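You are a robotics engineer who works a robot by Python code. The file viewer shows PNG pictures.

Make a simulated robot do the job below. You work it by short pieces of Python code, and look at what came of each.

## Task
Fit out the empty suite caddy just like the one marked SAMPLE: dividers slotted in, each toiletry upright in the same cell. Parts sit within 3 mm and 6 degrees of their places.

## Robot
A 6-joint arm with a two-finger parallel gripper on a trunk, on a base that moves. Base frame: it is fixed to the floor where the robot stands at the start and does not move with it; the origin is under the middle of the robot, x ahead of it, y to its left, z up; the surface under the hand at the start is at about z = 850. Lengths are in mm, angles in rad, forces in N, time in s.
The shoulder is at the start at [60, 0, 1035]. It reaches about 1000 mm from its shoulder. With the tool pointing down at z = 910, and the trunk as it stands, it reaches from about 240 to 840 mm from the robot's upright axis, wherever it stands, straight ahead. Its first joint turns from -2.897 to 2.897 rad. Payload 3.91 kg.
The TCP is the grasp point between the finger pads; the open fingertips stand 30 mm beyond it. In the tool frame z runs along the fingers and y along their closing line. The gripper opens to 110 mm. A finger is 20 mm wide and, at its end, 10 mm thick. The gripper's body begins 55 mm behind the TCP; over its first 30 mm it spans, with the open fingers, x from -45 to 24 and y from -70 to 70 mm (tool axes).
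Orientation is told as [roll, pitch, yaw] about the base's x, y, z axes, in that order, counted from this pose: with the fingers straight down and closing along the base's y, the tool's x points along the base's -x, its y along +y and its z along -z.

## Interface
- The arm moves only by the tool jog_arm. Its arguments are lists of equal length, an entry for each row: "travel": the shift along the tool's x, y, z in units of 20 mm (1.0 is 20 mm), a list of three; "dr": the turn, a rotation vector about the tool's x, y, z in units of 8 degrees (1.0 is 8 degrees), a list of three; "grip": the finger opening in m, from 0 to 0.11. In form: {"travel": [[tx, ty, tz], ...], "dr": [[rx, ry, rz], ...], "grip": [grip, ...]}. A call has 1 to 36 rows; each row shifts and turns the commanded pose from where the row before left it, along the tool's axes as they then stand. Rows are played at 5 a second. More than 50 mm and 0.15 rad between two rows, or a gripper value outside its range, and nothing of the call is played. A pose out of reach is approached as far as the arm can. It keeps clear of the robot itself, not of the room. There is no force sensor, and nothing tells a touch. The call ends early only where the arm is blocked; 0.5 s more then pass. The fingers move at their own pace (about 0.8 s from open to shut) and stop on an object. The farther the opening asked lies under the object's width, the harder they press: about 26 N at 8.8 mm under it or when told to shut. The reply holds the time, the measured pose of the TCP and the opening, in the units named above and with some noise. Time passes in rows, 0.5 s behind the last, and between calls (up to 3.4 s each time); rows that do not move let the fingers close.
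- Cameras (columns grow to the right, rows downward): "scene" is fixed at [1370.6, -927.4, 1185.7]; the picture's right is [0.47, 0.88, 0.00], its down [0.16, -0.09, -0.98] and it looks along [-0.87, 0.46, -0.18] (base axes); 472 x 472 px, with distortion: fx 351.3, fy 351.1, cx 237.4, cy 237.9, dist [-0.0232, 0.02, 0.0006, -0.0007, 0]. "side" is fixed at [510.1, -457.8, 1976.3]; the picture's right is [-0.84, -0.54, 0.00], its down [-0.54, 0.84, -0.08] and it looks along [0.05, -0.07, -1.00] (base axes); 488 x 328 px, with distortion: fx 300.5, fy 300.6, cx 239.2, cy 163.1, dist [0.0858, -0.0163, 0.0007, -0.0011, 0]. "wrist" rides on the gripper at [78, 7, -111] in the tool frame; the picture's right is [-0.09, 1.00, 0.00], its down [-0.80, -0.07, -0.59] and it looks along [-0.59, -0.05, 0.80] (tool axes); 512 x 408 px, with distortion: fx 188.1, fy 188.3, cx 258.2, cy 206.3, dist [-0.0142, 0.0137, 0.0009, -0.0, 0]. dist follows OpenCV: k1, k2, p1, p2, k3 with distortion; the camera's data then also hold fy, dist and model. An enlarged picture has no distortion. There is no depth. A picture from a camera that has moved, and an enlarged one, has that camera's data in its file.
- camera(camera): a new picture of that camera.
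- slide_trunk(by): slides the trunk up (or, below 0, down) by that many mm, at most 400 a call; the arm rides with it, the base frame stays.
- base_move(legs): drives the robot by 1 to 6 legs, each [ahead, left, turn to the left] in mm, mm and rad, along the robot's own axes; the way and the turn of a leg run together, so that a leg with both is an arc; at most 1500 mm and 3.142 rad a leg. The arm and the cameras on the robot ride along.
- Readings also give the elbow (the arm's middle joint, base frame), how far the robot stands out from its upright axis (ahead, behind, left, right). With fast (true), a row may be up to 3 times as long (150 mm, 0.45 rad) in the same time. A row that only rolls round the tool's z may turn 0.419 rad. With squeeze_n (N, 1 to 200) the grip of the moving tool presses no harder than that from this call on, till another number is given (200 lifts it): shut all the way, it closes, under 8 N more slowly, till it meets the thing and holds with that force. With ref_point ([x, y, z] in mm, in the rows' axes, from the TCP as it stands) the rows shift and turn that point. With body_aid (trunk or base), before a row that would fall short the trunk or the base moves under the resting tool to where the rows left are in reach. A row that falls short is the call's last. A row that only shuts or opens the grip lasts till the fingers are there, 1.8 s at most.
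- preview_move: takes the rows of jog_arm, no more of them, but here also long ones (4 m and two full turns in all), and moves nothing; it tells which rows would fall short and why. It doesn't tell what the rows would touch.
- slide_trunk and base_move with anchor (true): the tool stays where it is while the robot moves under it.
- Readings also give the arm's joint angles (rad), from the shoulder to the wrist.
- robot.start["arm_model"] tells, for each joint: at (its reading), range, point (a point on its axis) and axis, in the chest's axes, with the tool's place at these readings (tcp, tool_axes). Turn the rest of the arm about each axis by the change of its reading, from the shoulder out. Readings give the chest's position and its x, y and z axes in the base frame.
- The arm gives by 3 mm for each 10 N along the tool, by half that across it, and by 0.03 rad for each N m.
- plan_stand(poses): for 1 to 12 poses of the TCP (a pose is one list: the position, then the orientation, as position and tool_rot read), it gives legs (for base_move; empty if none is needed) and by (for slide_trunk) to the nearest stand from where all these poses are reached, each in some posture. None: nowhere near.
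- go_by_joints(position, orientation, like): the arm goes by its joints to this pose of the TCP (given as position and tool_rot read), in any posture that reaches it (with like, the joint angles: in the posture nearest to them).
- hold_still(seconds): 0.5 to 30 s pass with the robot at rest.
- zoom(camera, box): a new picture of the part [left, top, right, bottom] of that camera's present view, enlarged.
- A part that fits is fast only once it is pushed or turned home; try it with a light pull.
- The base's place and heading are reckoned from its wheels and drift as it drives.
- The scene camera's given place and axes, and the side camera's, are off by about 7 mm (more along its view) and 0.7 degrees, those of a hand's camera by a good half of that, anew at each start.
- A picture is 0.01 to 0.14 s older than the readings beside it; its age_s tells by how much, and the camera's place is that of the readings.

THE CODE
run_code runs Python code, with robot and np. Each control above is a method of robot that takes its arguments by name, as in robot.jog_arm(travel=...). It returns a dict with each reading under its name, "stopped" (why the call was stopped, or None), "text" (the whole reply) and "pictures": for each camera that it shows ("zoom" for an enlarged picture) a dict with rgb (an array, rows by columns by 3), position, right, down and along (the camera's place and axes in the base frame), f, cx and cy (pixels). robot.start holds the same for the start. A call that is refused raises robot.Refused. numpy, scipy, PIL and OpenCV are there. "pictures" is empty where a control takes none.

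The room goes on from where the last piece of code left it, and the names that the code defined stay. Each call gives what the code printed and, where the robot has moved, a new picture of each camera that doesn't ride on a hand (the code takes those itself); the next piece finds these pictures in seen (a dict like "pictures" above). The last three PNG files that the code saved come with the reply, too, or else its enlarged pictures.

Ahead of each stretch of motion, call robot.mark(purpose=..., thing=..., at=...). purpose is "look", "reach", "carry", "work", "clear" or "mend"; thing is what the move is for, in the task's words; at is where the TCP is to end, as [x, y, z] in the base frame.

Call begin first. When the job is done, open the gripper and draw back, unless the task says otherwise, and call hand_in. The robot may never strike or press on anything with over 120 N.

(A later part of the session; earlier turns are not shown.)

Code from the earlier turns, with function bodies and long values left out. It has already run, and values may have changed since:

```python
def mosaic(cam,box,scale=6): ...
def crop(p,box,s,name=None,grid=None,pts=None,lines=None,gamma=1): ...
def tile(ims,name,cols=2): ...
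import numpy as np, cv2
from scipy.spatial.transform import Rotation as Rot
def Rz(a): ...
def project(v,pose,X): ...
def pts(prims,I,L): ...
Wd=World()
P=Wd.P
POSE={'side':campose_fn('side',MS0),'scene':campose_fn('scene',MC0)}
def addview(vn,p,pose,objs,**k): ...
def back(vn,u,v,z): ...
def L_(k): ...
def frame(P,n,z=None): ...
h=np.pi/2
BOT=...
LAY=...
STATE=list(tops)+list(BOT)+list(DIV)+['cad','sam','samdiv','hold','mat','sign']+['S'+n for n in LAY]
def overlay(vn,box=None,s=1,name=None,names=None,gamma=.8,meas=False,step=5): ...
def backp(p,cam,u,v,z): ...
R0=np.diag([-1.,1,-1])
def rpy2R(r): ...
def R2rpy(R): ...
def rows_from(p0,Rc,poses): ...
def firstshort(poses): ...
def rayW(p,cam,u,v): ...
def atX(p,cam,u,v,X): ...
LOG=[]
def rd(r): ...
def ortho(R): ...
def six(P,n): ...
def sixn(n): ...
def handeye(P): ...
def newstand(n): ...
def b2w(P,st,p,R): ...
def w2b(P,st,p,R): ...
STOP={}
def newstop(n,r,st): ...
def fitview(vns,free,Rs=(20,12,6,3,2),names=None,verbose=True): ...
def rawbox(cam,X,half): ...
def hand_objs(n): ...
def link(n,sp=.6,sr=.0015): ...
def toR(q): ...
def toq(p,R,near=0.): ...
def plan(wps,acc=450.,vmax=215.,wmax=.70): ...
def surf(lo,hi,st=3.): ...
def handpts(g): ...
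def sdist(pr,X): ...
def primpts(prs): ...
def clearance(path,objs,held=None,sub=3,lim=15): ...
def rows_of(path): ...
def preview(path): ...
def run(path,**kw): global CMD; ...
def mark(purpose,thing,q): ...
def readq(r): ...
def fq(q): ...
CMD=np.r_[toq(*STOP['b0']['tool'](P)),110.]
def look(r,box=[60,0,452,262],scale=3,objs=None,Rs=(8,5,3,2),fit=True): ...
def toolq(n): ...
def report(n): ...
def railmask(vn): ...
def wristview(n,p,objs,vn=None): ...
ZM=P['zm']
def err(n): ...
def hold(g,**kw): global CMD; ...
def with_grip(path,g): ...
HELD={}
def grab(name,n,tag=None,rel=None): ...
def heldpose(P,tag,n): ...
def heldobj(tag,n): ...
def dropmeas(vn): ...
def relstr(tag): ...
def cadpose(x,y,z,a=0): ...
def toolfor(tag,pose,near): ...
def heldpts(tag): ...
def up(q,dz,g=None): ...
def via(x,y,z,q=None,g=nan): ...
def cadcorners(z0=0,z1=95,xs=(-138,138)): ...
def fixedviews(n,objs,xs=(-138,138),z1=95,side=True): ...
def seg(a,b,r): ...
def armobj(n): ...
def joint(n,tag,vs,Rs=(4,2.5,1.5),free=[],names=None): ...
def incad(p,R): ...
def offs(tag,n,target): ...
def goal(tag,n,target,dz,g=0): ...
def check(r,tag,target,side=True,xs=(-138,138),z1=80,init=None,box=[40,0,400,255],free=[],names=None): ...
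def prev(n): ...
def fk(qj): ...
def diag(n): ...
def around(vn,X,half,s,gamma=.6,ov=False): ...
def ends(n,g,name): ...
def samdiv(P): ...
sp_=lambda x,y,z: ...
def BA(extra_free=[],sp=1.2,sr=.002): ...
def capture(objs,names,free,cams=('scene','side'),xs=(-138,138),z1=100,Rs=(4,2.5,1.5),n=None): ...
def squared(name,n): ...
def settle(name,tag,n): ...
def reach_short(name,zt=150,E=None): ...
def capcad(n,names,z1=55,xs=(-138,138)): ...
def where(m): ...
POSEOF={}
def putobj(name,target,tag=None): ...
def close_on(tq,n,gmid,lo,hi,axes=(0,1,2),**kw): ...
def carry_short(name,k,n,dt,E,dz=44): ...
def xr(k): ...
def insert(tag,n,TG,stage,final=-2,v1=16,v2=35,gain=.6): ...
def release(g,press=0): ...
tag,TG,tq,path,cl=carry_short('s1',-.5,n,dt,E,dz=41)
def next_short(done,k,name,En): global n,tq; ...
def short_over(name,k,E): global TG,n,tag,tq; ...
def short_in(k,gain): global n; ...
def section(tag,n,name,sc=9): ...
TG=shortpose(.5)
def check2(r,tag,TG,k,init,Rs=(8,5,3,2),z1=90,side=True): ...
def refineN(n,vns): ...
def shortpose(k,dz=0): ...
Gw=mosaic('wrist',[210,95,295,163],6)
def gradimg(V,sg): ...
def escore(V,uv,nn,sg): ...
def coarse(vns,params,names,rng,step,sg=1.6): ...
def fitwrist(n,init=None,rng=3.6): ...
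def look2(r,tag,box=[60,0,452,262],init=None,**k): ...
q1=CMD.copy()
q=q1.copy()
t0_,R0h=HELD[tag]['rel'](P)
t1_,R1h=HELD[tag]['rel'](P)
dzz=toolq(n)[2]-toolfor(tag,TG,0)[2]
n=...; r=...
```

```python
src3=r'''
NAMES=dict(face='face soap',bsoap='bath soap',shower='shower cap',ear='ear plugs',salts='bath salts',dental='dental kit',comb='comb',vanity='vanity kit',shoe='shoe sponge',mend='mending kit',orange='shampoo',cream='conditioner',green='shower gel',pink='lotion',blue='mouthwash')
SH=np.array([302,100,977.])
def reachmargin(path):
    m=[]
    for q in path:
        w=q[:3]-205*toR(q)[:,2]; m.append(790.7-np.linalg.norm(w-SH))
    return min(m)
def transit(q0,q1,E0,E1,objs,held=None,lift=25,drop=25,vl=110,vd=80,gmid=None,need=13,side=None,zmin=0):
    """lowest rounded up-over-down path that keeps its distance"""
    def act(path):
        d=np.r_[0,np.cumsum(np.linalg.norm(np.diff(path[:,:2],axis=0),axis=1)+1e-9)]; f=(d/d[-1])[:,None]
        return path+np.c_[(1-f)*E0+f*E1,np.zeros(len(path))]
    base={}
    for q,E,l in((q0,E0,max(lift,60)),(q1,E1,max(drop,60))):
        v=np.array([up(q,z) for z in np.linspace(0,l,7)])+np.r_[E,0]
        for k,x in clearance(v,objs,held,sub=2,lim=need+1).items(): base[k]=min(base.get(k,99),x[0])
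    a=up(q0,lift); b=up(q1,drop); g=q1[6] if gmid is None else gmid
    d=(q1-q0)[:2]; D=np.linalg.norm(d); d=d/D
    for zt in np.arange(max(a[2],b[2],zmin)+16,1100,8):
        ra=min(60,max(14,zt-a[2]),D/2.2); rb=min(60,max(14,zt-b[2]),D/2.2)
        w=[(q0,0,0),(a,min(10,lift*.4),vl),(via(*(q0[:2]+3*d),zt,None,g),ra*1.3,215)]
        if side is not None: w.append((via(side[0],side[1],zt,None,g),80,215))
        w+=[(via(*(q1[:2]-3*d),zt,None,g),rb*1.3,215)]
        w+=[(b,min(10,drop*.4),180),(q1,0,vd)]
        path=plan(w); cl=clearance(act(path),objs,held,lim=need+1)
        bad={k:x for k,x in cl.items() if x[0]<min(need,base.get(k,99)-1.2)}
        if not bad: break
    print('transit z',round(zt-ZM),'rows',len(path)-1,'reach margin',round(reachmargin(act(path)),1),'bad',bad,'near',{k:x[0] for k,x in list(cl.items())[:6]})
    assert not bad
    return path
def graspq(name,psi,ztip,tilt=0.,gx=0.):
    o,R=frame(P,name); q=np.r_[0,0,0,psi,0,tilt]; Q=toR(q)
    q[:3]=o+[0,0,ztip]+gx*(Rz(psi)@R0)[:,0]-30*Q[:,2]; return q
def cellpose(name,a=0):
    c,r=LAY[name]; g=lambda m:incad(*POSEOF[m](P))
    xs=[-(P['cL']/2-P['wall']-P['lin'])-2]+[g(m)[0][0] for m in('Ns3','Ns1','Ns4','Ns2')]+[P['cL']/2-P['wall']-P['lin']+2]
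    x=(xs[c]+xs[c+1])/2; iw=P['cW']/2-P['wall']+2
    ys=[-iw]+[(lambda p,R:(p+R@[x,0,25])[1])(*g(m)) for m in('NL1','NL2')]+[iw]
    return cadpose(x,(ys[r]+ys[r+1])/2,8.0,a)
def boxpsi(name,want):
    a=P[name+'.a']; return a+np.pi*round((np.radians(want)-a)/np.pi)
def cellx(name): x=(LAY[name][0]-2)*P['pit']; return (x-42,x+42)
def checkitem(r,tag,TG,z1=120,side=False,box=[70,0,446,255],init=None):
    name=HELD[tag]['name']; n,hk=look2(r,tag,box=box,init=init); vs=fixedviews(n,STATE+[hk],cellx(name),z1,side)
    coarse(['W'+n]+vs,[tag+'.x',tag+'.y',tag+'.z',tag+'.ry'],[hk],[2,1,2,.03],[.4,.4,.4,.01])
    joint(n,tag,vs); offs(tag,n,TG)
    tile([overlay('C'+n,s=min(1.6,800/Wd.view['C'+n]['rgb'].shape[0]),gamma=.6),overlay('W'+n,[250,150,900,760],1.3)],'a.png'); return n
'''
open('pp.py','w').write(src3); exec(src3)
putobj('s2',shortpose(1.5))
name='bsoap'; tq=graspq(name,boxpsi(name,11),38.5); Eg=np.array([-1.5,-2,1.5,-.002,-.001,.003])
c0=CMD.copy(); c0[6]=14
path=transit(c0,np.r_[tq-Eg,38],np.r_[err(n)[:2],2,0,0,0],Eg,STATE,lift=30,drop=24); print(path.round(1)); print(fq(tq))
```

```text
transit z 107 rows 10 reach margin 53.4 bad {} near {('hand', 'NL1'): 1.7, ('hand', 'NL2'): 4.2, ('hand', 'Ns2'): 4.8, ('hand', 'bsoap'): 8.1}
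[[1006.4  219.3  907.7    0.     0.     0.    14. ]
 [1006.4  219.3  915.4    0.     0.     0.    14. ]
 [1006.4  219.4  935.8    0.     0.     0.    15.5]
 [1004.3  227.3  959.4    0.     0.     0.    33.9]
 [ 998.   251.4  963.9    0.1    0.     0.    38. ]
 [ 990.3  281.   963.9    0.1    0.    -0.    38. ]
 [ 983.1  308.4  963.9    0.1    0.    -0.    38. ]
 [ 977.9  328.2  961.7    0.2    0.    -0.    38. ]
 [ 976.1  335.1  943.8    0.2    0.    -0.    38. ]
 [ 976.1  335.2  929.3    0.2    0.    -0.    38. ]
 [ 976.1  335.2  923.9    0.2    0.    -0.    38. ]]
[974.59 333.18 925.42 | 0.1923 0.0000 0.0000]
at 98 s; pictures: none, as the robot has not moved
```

```python
mark('clear','short divider',CMD); r=release(14)
mark('reach',NAMES[name],tq); r=run(path)
n,_=look2(r,None); print('target',fq(tq)); overlay('W'+n,name='a.png')
vs=capcad(n,[m for m in STATE if m[0]=='N']); overlay(vs[0],s=1.6,name='b.png',gamma=.6)
```

```text
wrist fit 0.48 px, 1571 of 1988 pts, score 0.84
p32 vision [974.82 334.20 926.43 | 0.1890 0.0007 0.0030]   -cmd [-1.27 -0.98 2.51 | -0.0053 -0.0003 0.0060]   -read [-0.21 0.10 0.59 | 0.0002 0.0031 0.0048]
target [974.59 333.18 925.42 | 0.1923 0.0000 0.0000]
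(np.float64(0.2111421127198373), 3034) caddy moved [0.1762, 0.0109, -0.0016]
NL1 in caddy [ -0.19 -19.23   8.05] rot [ 0.02  0.01 -0.12]
NL2 in caddy [-0.09 10.77  8.08] rot [-0.08 -0.   -0.13]
Ns3 in caddy [-75.81   0.11   8.21] rot [-0.01 -0.07 89.99]
Ns1 in caddy [-25.66   0.18   8.16] rot [-0.02 -0.15 90.14]
Ns4 in caddy [25.12 -0.36  8.07] rot [-0.11 -0.1  89.9 ]
Ns2 in caddy [75.2  -0.6   8.03] rot [ 0.17 -0.12 89.81]
at 101 s; pictures: scene, side, a.png, b.png
```

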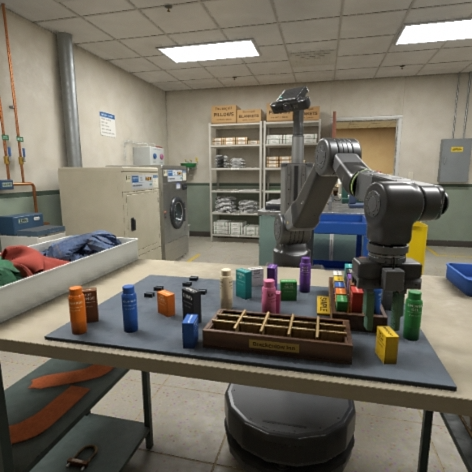

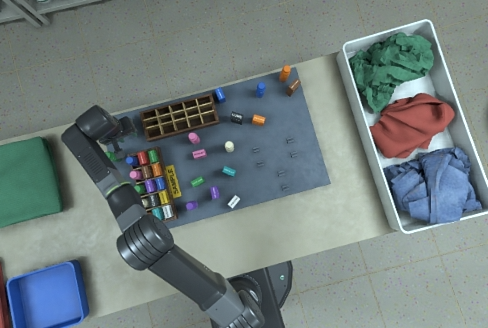

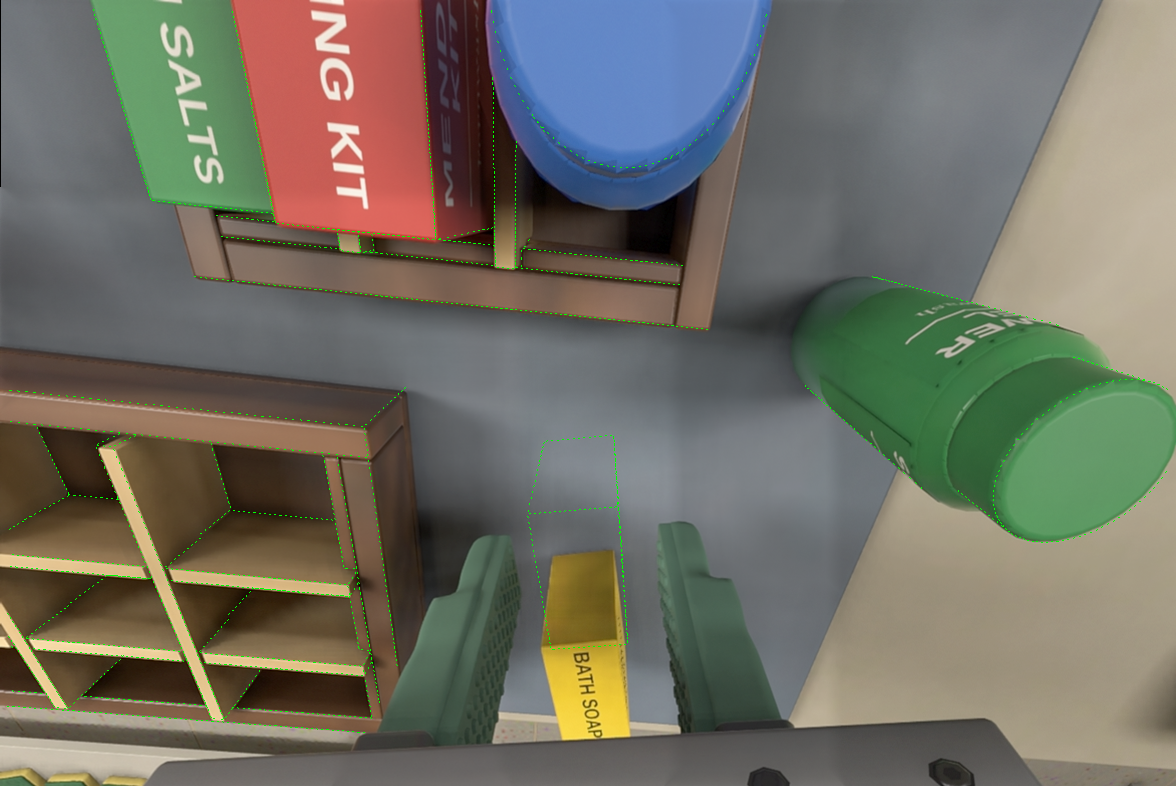

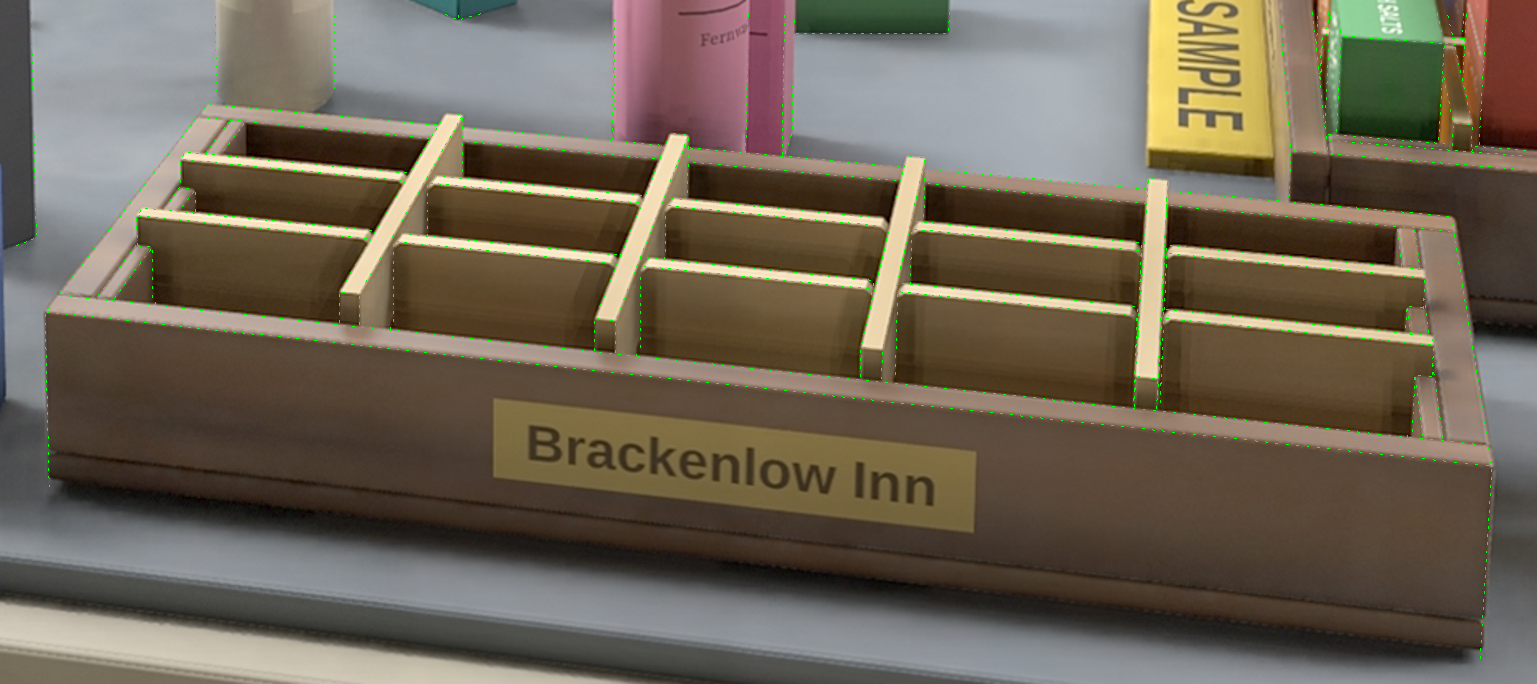

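```python
old=[P['bsoap.'+a] for a in 'xya']
G=mosaic('scene',rawbox('scene',[[960,290,857],[1070,380,857],[960,290,960],[1070,380,960],[960,380,960],[1070,290,857]],4)); addview('B'+n,G,POSE['scene'],STATE+['occ'+n])
V=Wd.view['W'+n]; a_=back('W'+n,552,555,ZM); b_=back('W'+n,612,549,ZM); print(a_,b_)
d=(b_-a_)[:2]; d/=np.linalg.norm(d); ax=np.array([d[1],-d[0]]); c=(a_+b_)[:2]/2+21*ax
P['bsoap.x'],P['bsoap.y'],P['bsoap.a']=c[0],c[1],np.arctan2(ax[1],ax[0])
fr=['bsoap.'+a for a in 'xya']
print(coarse(['W'+n,'B'+n],fr,['bsoap'],[4,3,.08],[.5,.5,.01]))
fitview(['W'+n,'B'+n],fr,Rs=(4,2.5,1.5),names=['bsoap']); print(np.round(old,3),[round(P[k],3) for k in fr])
overlay('B'+n,s=1.6,name='a.png',gamma=.7)
def survey(n,tagv='Q'):
    Gs=mosaic('side',[92,55,340,248],3); Gc=mosaic('scene',[35,245,465,400],3)
    addview(tagv+'s',Gs,POSE['side'],STATE+['occ'+n,'arm'+n]); addview(tagv+'c',Gc,POSE['scene'],STATE+['occ'+n,'arm'+n])
    overlay(tagv+'s',s=2,name='b.png',step=3); overlay(tagv+'c',s=1.25,name='c.png',step=3)
survey(n)
```

```text
[996.66 323.2  856.92] [991.97 344.18 856.92]
0.9784160416144287
fit ['Wp32', 'Bp32'] (np.float64(0.3722515032371452), 305)
[974.59 333.18   0.19] [np.float64(1013.444), np.float64(338.527), np.float64(0.22)]
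at 101 s; pictures: a.png, b.png, c.png
```

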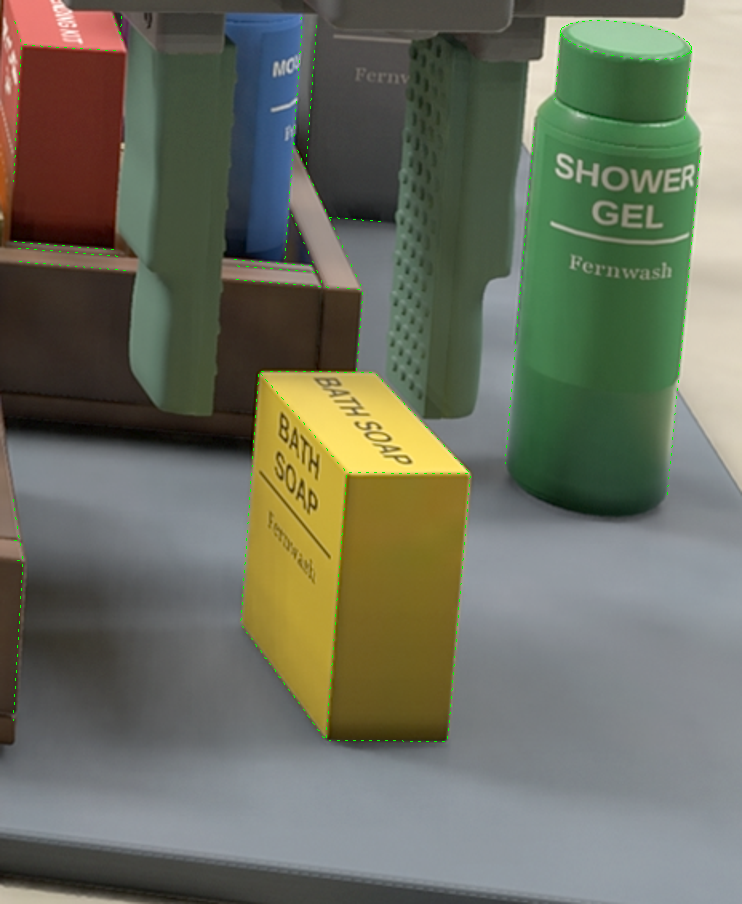

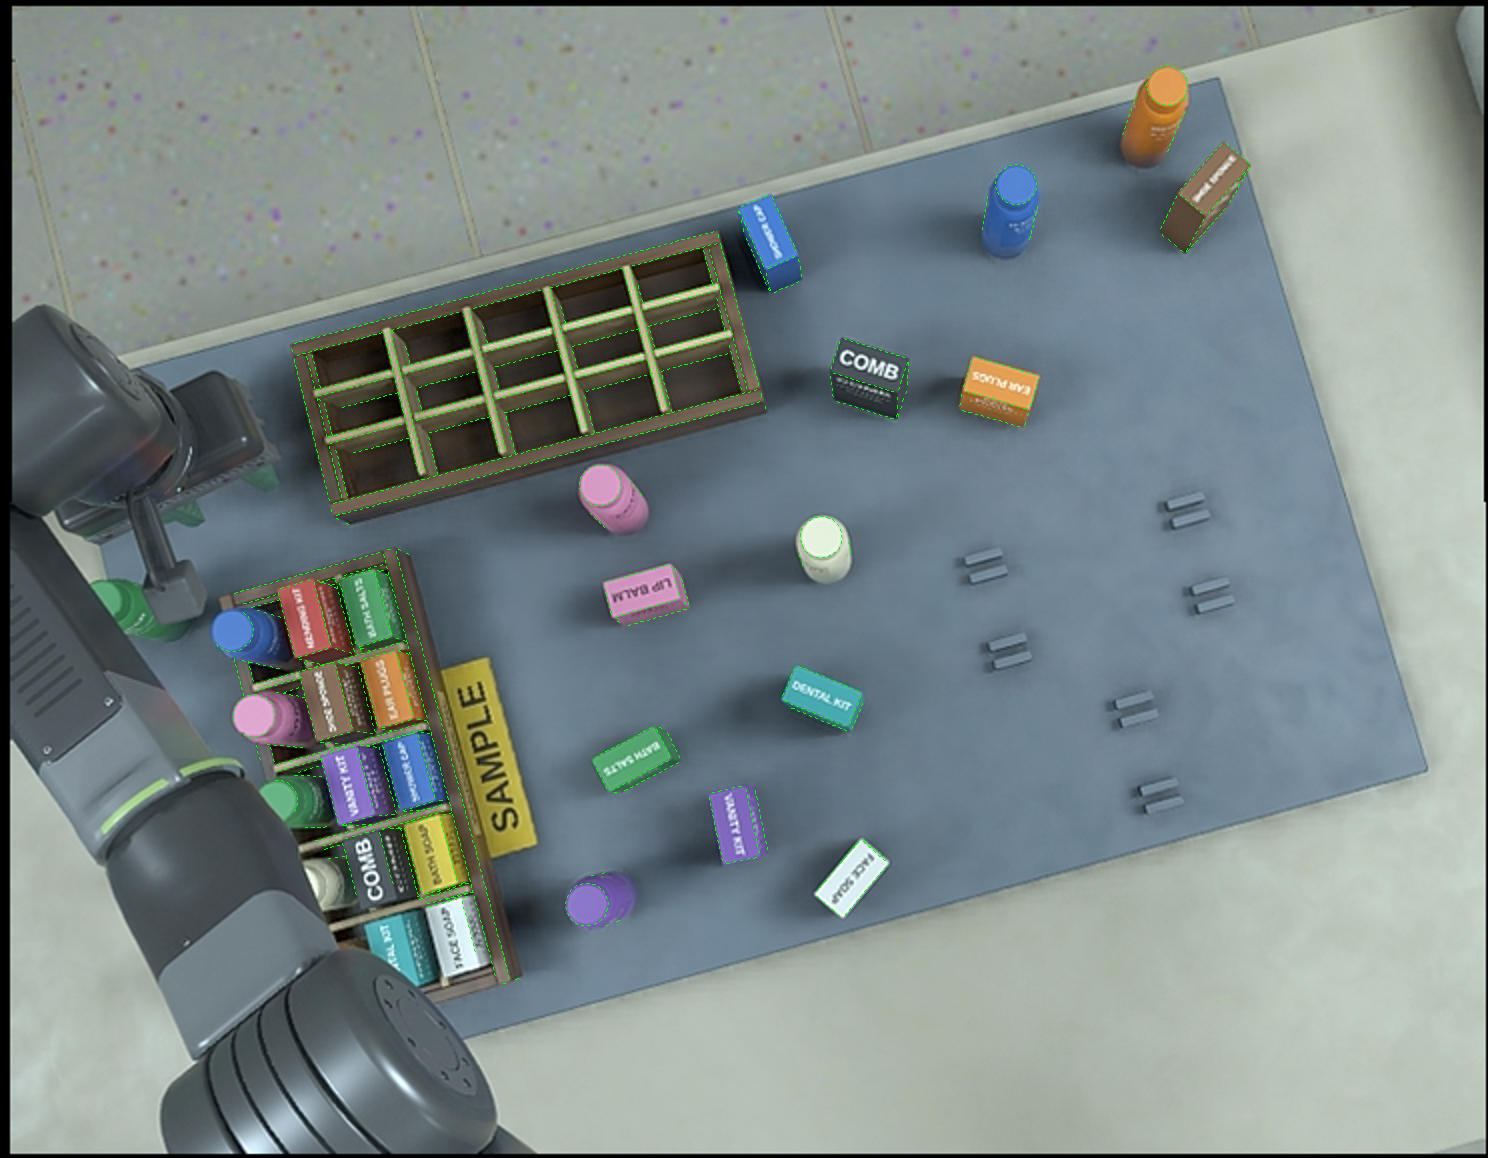

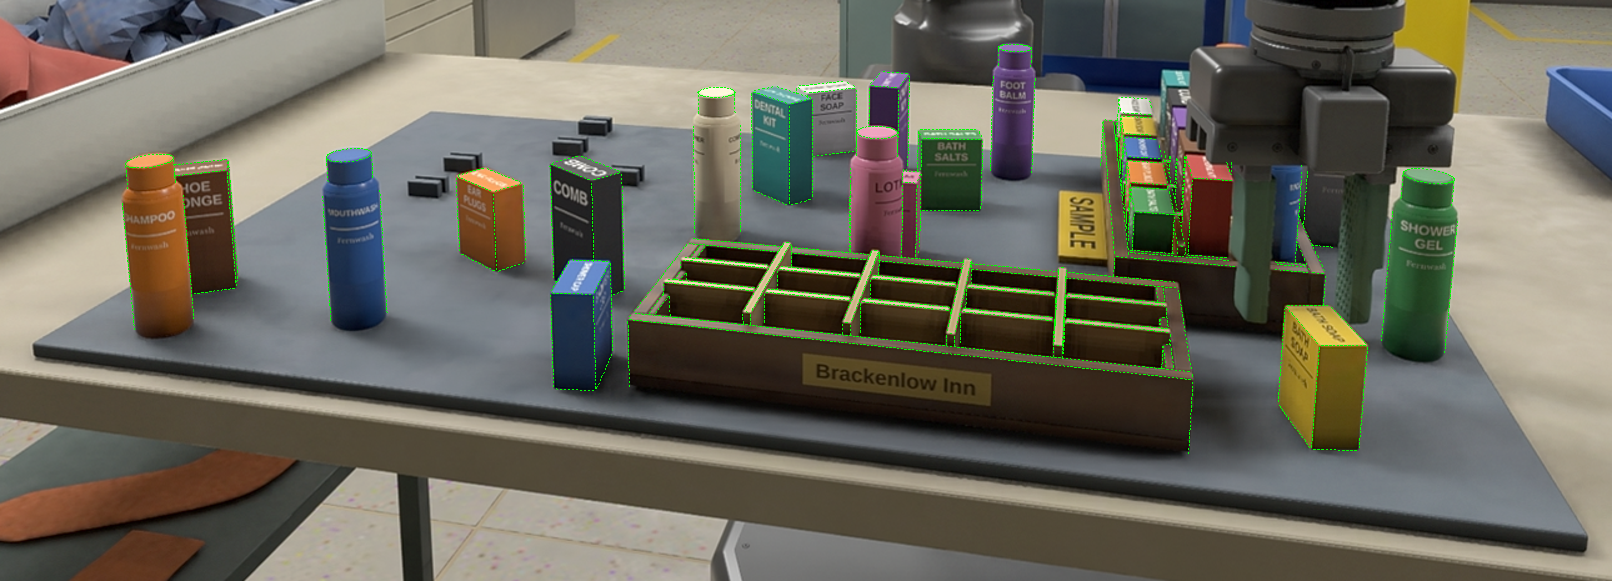

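```python
tq=graspq(name,boxpsi(name,11),38.5); E=err(n); q2=np.r_[tq-E,38]
path=plan([(CMD,0,0),(q2,0,70)]); cl=clearance(path+np.r_[E,0],STATE); print(len(path),cl,reachmargin(path)); assert min(v[0] for v in cl.values())>4
mark('reach',NAMES[name],tq); r=run(path)
n,_=look2(r,None); print('target',fq(tq))
def refit_item(name,n,scene=True):
    """check that the thing is still where the model has it"""
    fr=[name+'.'+a for a in('xy' if name in BOT else 'xya')]; old=np.array([P[k] for k in fr]); vs=['W'+n]
    if scene:
        o,_=frame(P,name); G=mosaic('scene',rawbox('scene',[o+[a,b,c] for a in(-25,25) for b in(-25,25) for c in(0,100)],3)); addview('B'+n,G,POSE['scene'],STATE+['occ'+n,'arm'+n]); armobj(n); vs.append('B'+n)
    sc=coarse(vs,fr,[name],[2,2,.03][:len(fr)],[.4,.4,.01][:len(fr)]); out=fitview(vs,fr,Rs=(3,2,1.5),names=[name],verbose=False)
    print(name,'score %.2f'%sc,out,'shift',(np.array([P[k] for k in fr])-old).round(3))
    ims=[overlay('W'+n,[250,150,900,760],1.3)]+([overlay('B'+n,s=min(2,790/Wd.view['B'+n]['rgb'].shape[0]),gamma=.7)] if scene else []); tile(ims,'a.png'); return sc
refit_item(name,n)
```

```text
5 {('hand', 'bsoap'): (5.0, 1.0)} 25.006191216982756
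wrist fit 0.36 px, 1226 of 1466 pts, score 0.85
p33 vision [1011.45 337.02 925.36 | 0.2243 0.0013 -0.0078]   -cmd [-3.27 -2.49 2.44 | -0.0009 0.0010 -0.0018]   -read [0.37 1.01 -0.41 | 0.0016 0.0016 0.0031]
target [1013.44 338.53 925.42 | 0.2199 0.0000 0.0000]
bsoap score 0.44 (np.float64(0.48164290618596484), 135) shift [ 1.49 -1.23  0.01]
at 102 s; pictures: scene, side, a.png
```

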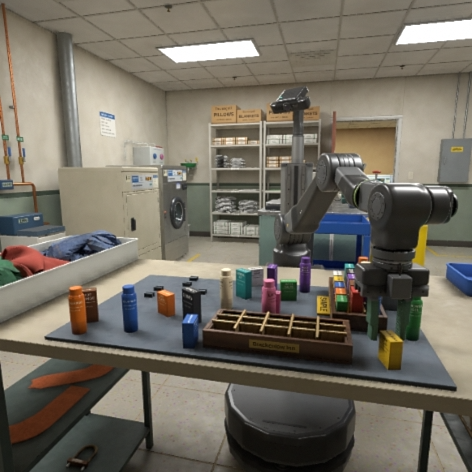

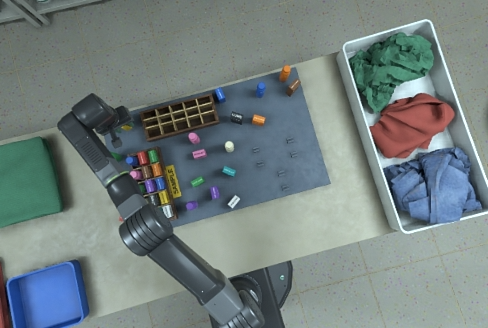

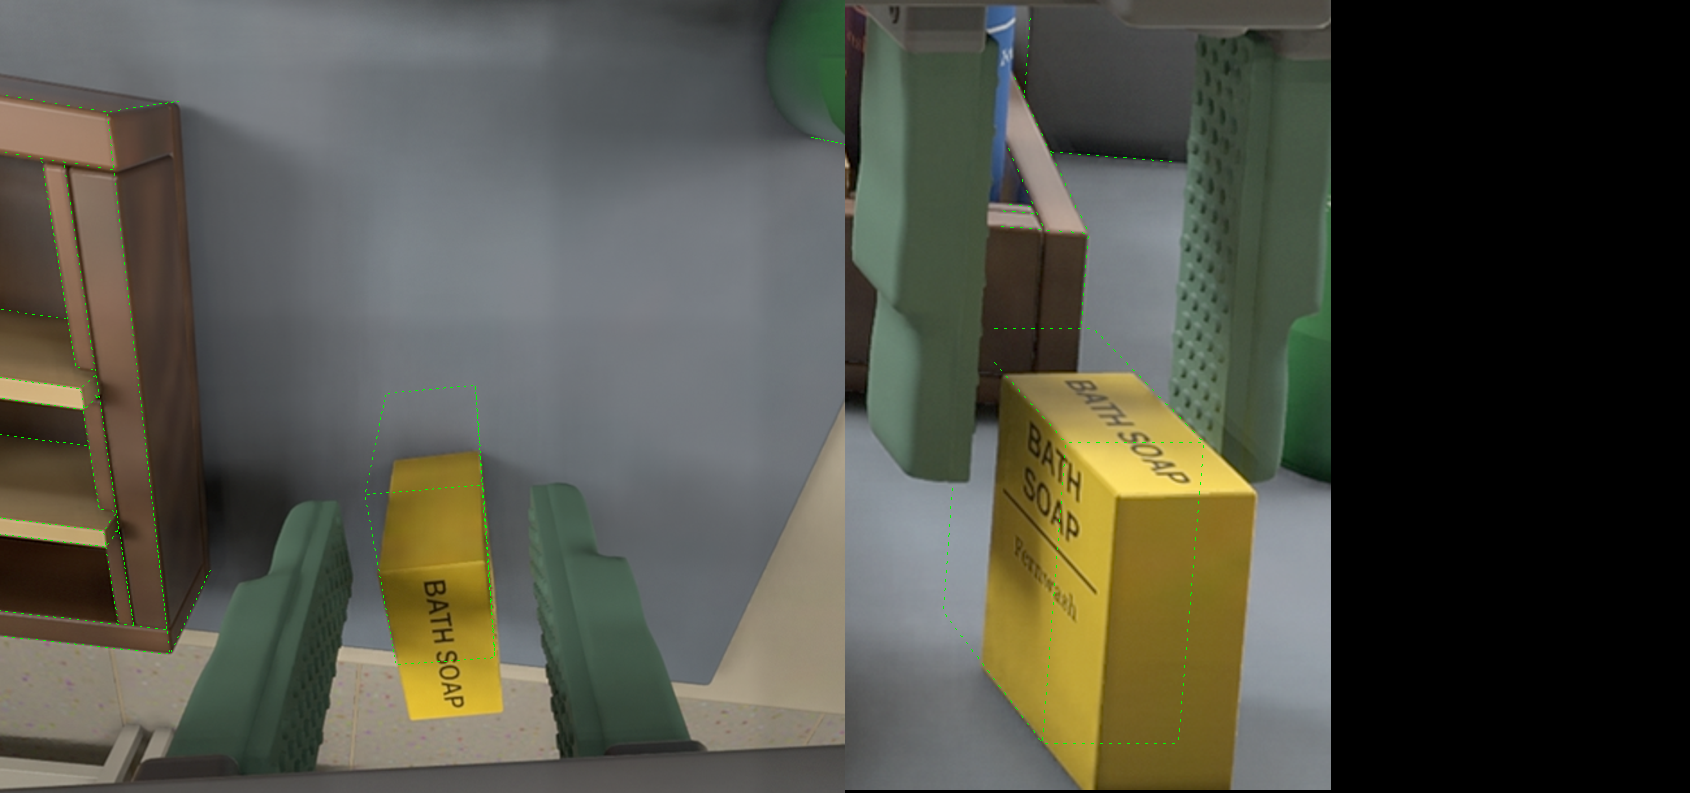

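```python
def locate(name,vs,rng=(24,10,.12),step=(1.5,1.5,.04)):
    fr=[name+'.'+a for a in('xy' if name in BOT else 'xya')]; k=len(fr)
    coarse(vs,fr,[name],rng[:k],step[:k],3.); sc=coarse(vs,fr,[name],[3,3,.05][:k],[.4,.4,.01][:k]); out=fitview(vs,fr,Rs=(3,2,1.5),names=[name],verbose=False)
    print(name,'score %.2f'%sc,out,[round(float(P[x]),3) for x in fr]); return sc
locate(name,['W'+n,'B'+n])
m=mosaic('wrist',[170,100,340,255],3); addview('X'+n,m,STOP[n]['cam'],STATE+['occ'+n]); railmask('X'+n)
G=mosaic('scene',rawbox('scene',[[1000,300,857],[1080,380,857],[1000,300,930],[1080,380,930]],4)); addview('Y'+n,G,POSE['scene'],STATE+['occ'+n])
locate(name,['X'+n,'Y'+n],rng=(10,5,.04))
tile([overlay('X'+n,s=1.6),overlay('Y'+n,s=1.6)],'a.png'); print(LOG[-1]['t'])
```

```text
bsoap score 0.97 (np.float64(0.34913617155498466), 330) [1031.389, 341.413, 0.26]
bsoap score 0.97 (np.float64(0.3523874275315548), 353) [1031.363, 341.375, 0.261]
102.5
at 102 s; pictures: a.png
```

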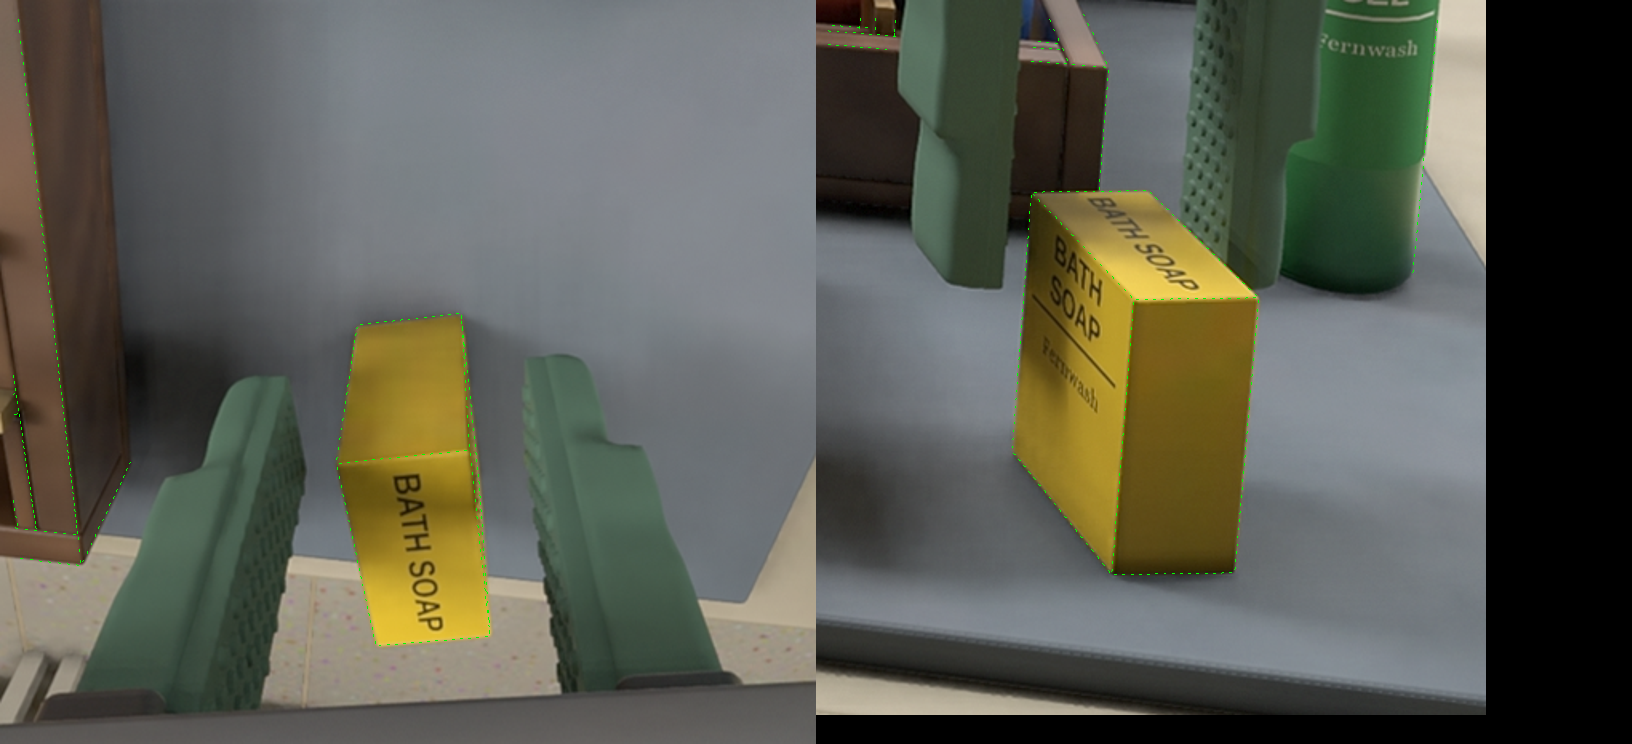

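```python
tq=graspq(name,boxpsi(name,11),39,tilt=-.105,gx=-3); E=err(n); E[3:]*=.5; q2=np.r_[tq-E,36]; mid=(CMD+q2)/2
path=np.array([CMD,mid,q2]); print(clearance(path+np.r_[E,0],STATE),reachmargin(path+np.r_[E,0]))
mark('reach',NAMES[name],tq); r=run(with_grip(path,0)); print(r['text'][:140])
STATE.remove(name)
n,_=look2(r,None)
tag=grab(name,n,rel=squared(name,n)); hk=heldobj(tag,n); Wd.view['W'+n]['objs'].append(hk)
G=mosaic('scene',rawbox('scene',[[1000,300,857],[1085,380,857],[1000,300,930],[1085,380,930]],4)); addview('B'+n,G,POSE['scene'],STATE+['occ'+n,hk])
print(coarse(['W'+n,'B'+n],[tag+'.x',tag+'.z'],[hk],[20,2],[.5,.5],2.5)); Wd.prior[tag+'.x']=(P[tag+'.x'],2)
joint(n,tag,['B'+n]); tile([overlay('W'+n,[250,150,900,760],1.3),overlay('B'+n,s=1.6)],'a.png')
```

```text
{('hand', 'bsoap'): (7.0, 0.7)} 28.49701360393385
t: 103.7
position: [998.7, -428.2, 928.1]
tool_rot: [0.004, -0.102, -0.459]
gripper_width: 20.8
joint angles: [-0.384, 1.187, 0.0, 0.387, -0
wrist fit 0.31 px, 963 of 1003 pts, score 0.90
p34 vision [1033.31 341.10 927.10 | 0.2624 -0.0030 -0.0995]   -cmd [-1.18 -2.73 3.78 | 0.0014 -0.0025 0.0046]   -read [0.92 0.35 -0.69 | 0.0034 0.0013 0.0034]
0.9827811122145974
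joint (np.float64(0.30684495827090474), 1226) {'Wp34': (113, np.float64(0.34)), 'Bp34': (147, np.float64(0.25))}
p34 vision [1033.32 341.11 927.14 | 0.2624 -0.0034 -0.0989]   -cmd [-1.17 -2.72 3.82 | 0.0013 -0.0029 0.0052]   -read [0.93 0.36 -0.65 | 0.0034 0.0009 0.0039]
in tool: t=[ 8.25  0.64 69.7 ]  x-axis=[-0.9949, -0.0063, 0.1003] z-axis=[-0.1003, -0.0119, -0.9949]
at 104 s; pictures: scene, side, a.png
```

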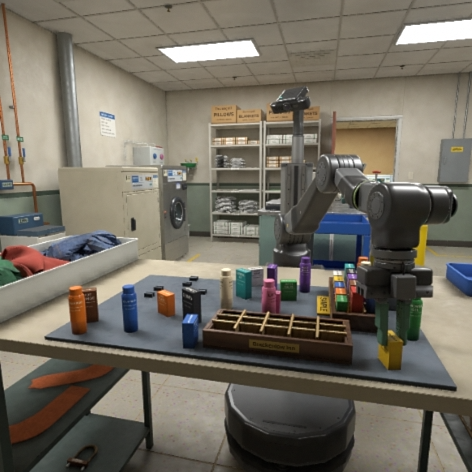

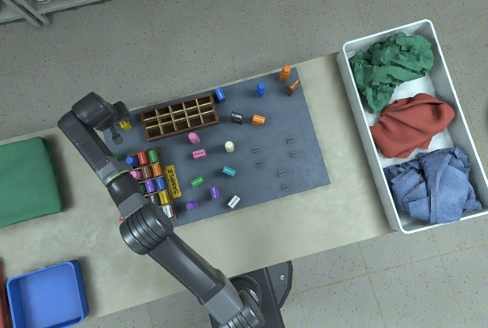

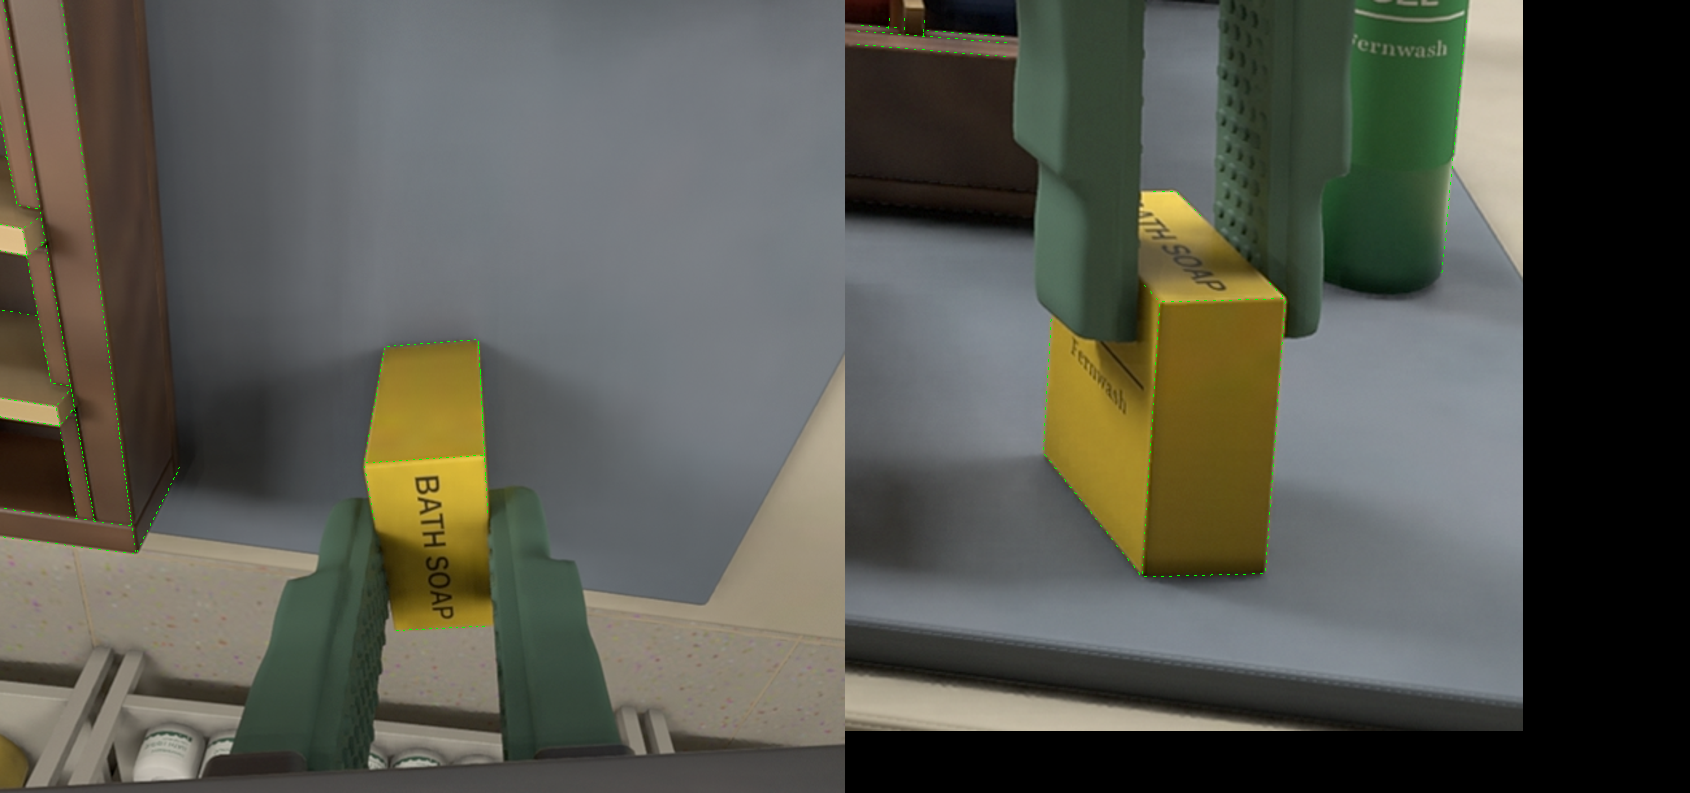

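```python
def carry_item(tag,n,Ep,near,dz=43,lift=14,a=0,zmin=0,side=None):
    name=HELD[tag]['name']; TG=cellpose(name,a); tq=toolfor(tag,TG,near); qh=up(tq-Ep,dz,0)
    path=transit(CMD,qh,err(n),Ep,STATE,heldpts(tag),lift=lift,drop=12,vl=90,vd=70,zmin=zmin,side=side)
    print('place',fq(tq)); return TG,tq,path
Ep=np.array([-1.2,-1.8,2.2,.002,0,0])
TG,tq,path=carry_item(tag,n,Ep,h); print(preview(path)); print(path.round(2))
```

```text
transit z 147 rows 14 reach margin 12.2 bad {} near {('held', 'mat'): -0.2, ('held', 'Ns3'): 7.3, ('held', 'NL1'): 7.4, ('held', 'Ns1'): 7.4, ('held', 'cad'): 13.5}
place [1033.65 92.28 935.10 | 1.5771 0.0120 -0.1004]
every row is in reach
[[1034.49  343.83  923.32    0.26   -0.     -0.1     0.  ]
 [1034.49  343.83  931.98    0.26   -0.     -0.1     0.  ]
 [1034.49  343.04  954.89    0.33    0.     -0.1     0.  ]
 [1034.5   338.09  983.47    0.46    0.     -0.1     0.  ]
 [1034.53  317.92  997.03    0.59    0.     -0.1     0.  ]
 [1034.57  290.18 1002.66    0.73    0.     -0.1     0.  ]
 [1034.61  258.14 1003.9     0.86    0.01   -0.1     0.  ]
 [1034.66  224.   1003.9     1.      0.01   -0.1     0.  ]
 [1034.71  189.85 1003.9     1.14    0.01   -0.1     0.  ]
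 [1034.76  155.8  1003.9     1.27    0.01   -0.1     0.  ]
 [1034.8   127.91 1003.9     1.39    0.01   -0.1     0.  ]
 [1034.82  109.22 1003.47    1.46    0.01   -0.1     0.  ]
 [1034.84   96.31  997.85    1.53    0.01   -0.1     0.  ]
 [1034.85   94.08  981.98    1.58    0.01   -0.1     0.  ]
 [1034.85   94.08  975.9     1.58    0.01   -0.1     0.  ]]
at 104 s; pictures: scene, side
```

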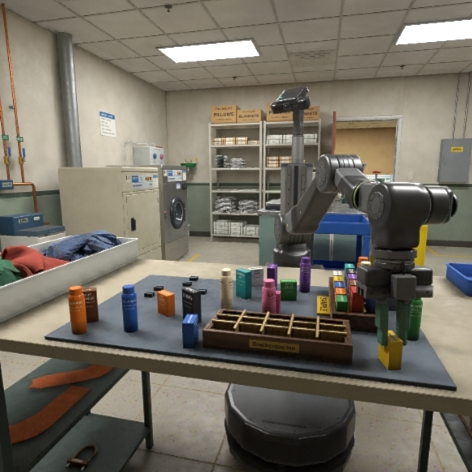

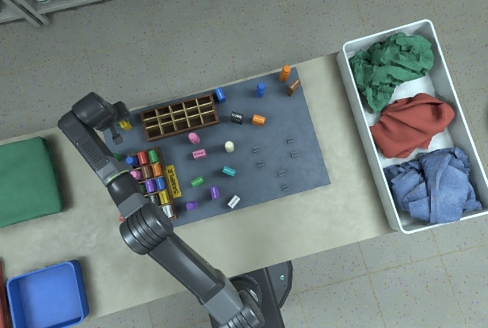

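```python
mark('carry',NAMES[name],tq); r=run(path); print(r['gripper_width'])
n=checkitem(r,tag,TG)
```

```text
20.8
wrist fit 0.30 px, 1670 of 1793 pts, score 0.95
p35 vision [1034.42 91.91 977.87 | 1.5747 0.0088 -0.0973]   -cmd [-0.42 -2.18 1.97 | -0.0003 -0.0032 0.0032]   -read [0.63 1.03 -0.89 | 0.0014 -0.0019 0.0053]
joint (np.float64(0.28709825131155187), 1940) {'Wp35': (119, np.float64(0.25)), 'Cp35': (153, np.float64(0.23))}
p35 vision [1034.45 91.92 977.82 | 1.5748 0.0084 -0.0973]   -cmd [-0.40 -2.17 1.92 | -0.0003 -0.0035 0.0032]   -read [0.66 1.05 -0.94 | 0.0015 -0.0023 0.0053]
in tool: t=[ 8.26  0.74 69.93]  x-axis=[-0.9947, -0.0016, 0.1033] z-axis=[-0.1033, -0.0121, -0.9946]
off (caddy axes): dp [-0.58 -0.46 42.5 ]  drot [0.0037, 0.0062, 0.0025]
at 107 s; pictures: scene, side, a.png
```

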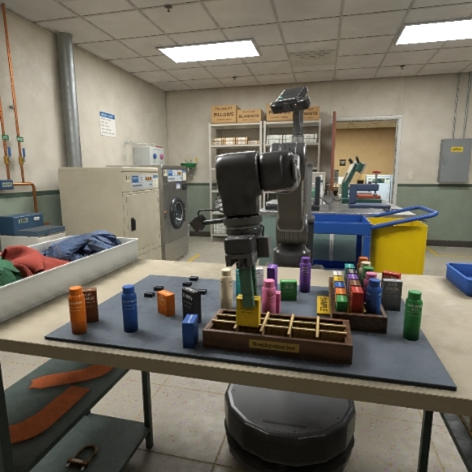

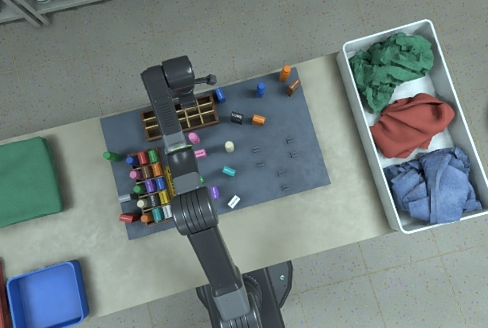

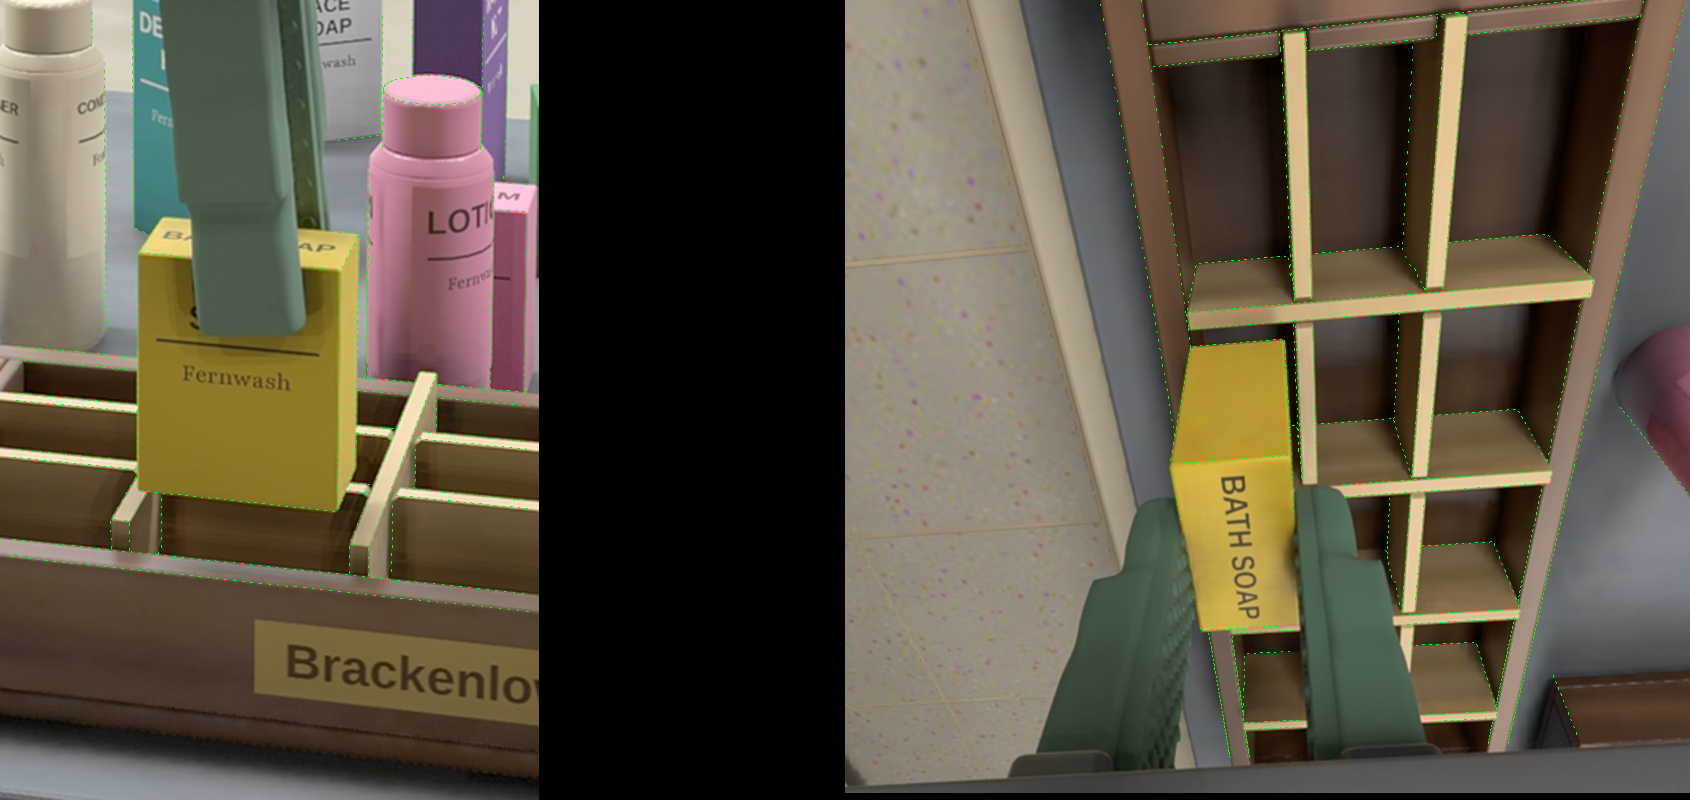

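```python
def lower(tag,n,TG,press=1.5,dX=-.4,gain=(1,.8)):
    here=toolq(n)[2]-toolfor(tag,TG,CMD[3])[2]; g=goal(tag,n,TG,here-3)
    d=g-CMD; d[0]-=dX; d[0]*=gain[0]; d[1]*=gain[1]; d[3:6]*=.5; d[6]=0
    qa=CMD+d; qb=up(qa,-(here-3)+27); qc=up(qa,-(here-3)-press)
    print('correction',d[:2].round(2))
    return run(plan([(CMD,0,0),(qa,1.5,25),(qb,3,30),(qc,0,45)]))
r=lower(tag,n,TG); n=checkitem(r,tag,TG,z1=90)
```

```text
correction [-0.31  0.11]
wrist fit 0.33 px, 1599 of 1745 pts, score 0.93
p36 vision [1033.61 91.53 935.42 | 1.5733 0.0169 -0.1030]   -cmd [-0.93 -2.66 3.50 | -0.0006 0.0031 0.0005]   -read [0.53 -0.98 -1.48 | 0.0023 0.0012 0.0016]
joint (np.float64(0.3213341625431623), 1739) {'Wp36': (73, np.float64(0.4)), 'Cp36': (68, np.float64(0.25))}
p36 vision [1033.62 91.53 935.39 | 1.5732 0.0166 -0.1030]   -cmd [-0.92 -2.67 3.47 | -0.0007 0.0028 0.0005]   -read [0.54 -0.98 -1.51 | 0.0022 0.0009 0.0015]
in tool: t=[ 8.17  0.78 69.81]  x-axis=[-0.9948, -0.0064, 0.1013] z-axis=[-0.1012, -0.0159, -0.9947]
off (caddy axes): dp [-0.48 -0.16  0.18]  drot [-0.0007, -0.0017, -0.0042]
at 109 s; pictures: scene, side, a.png
```

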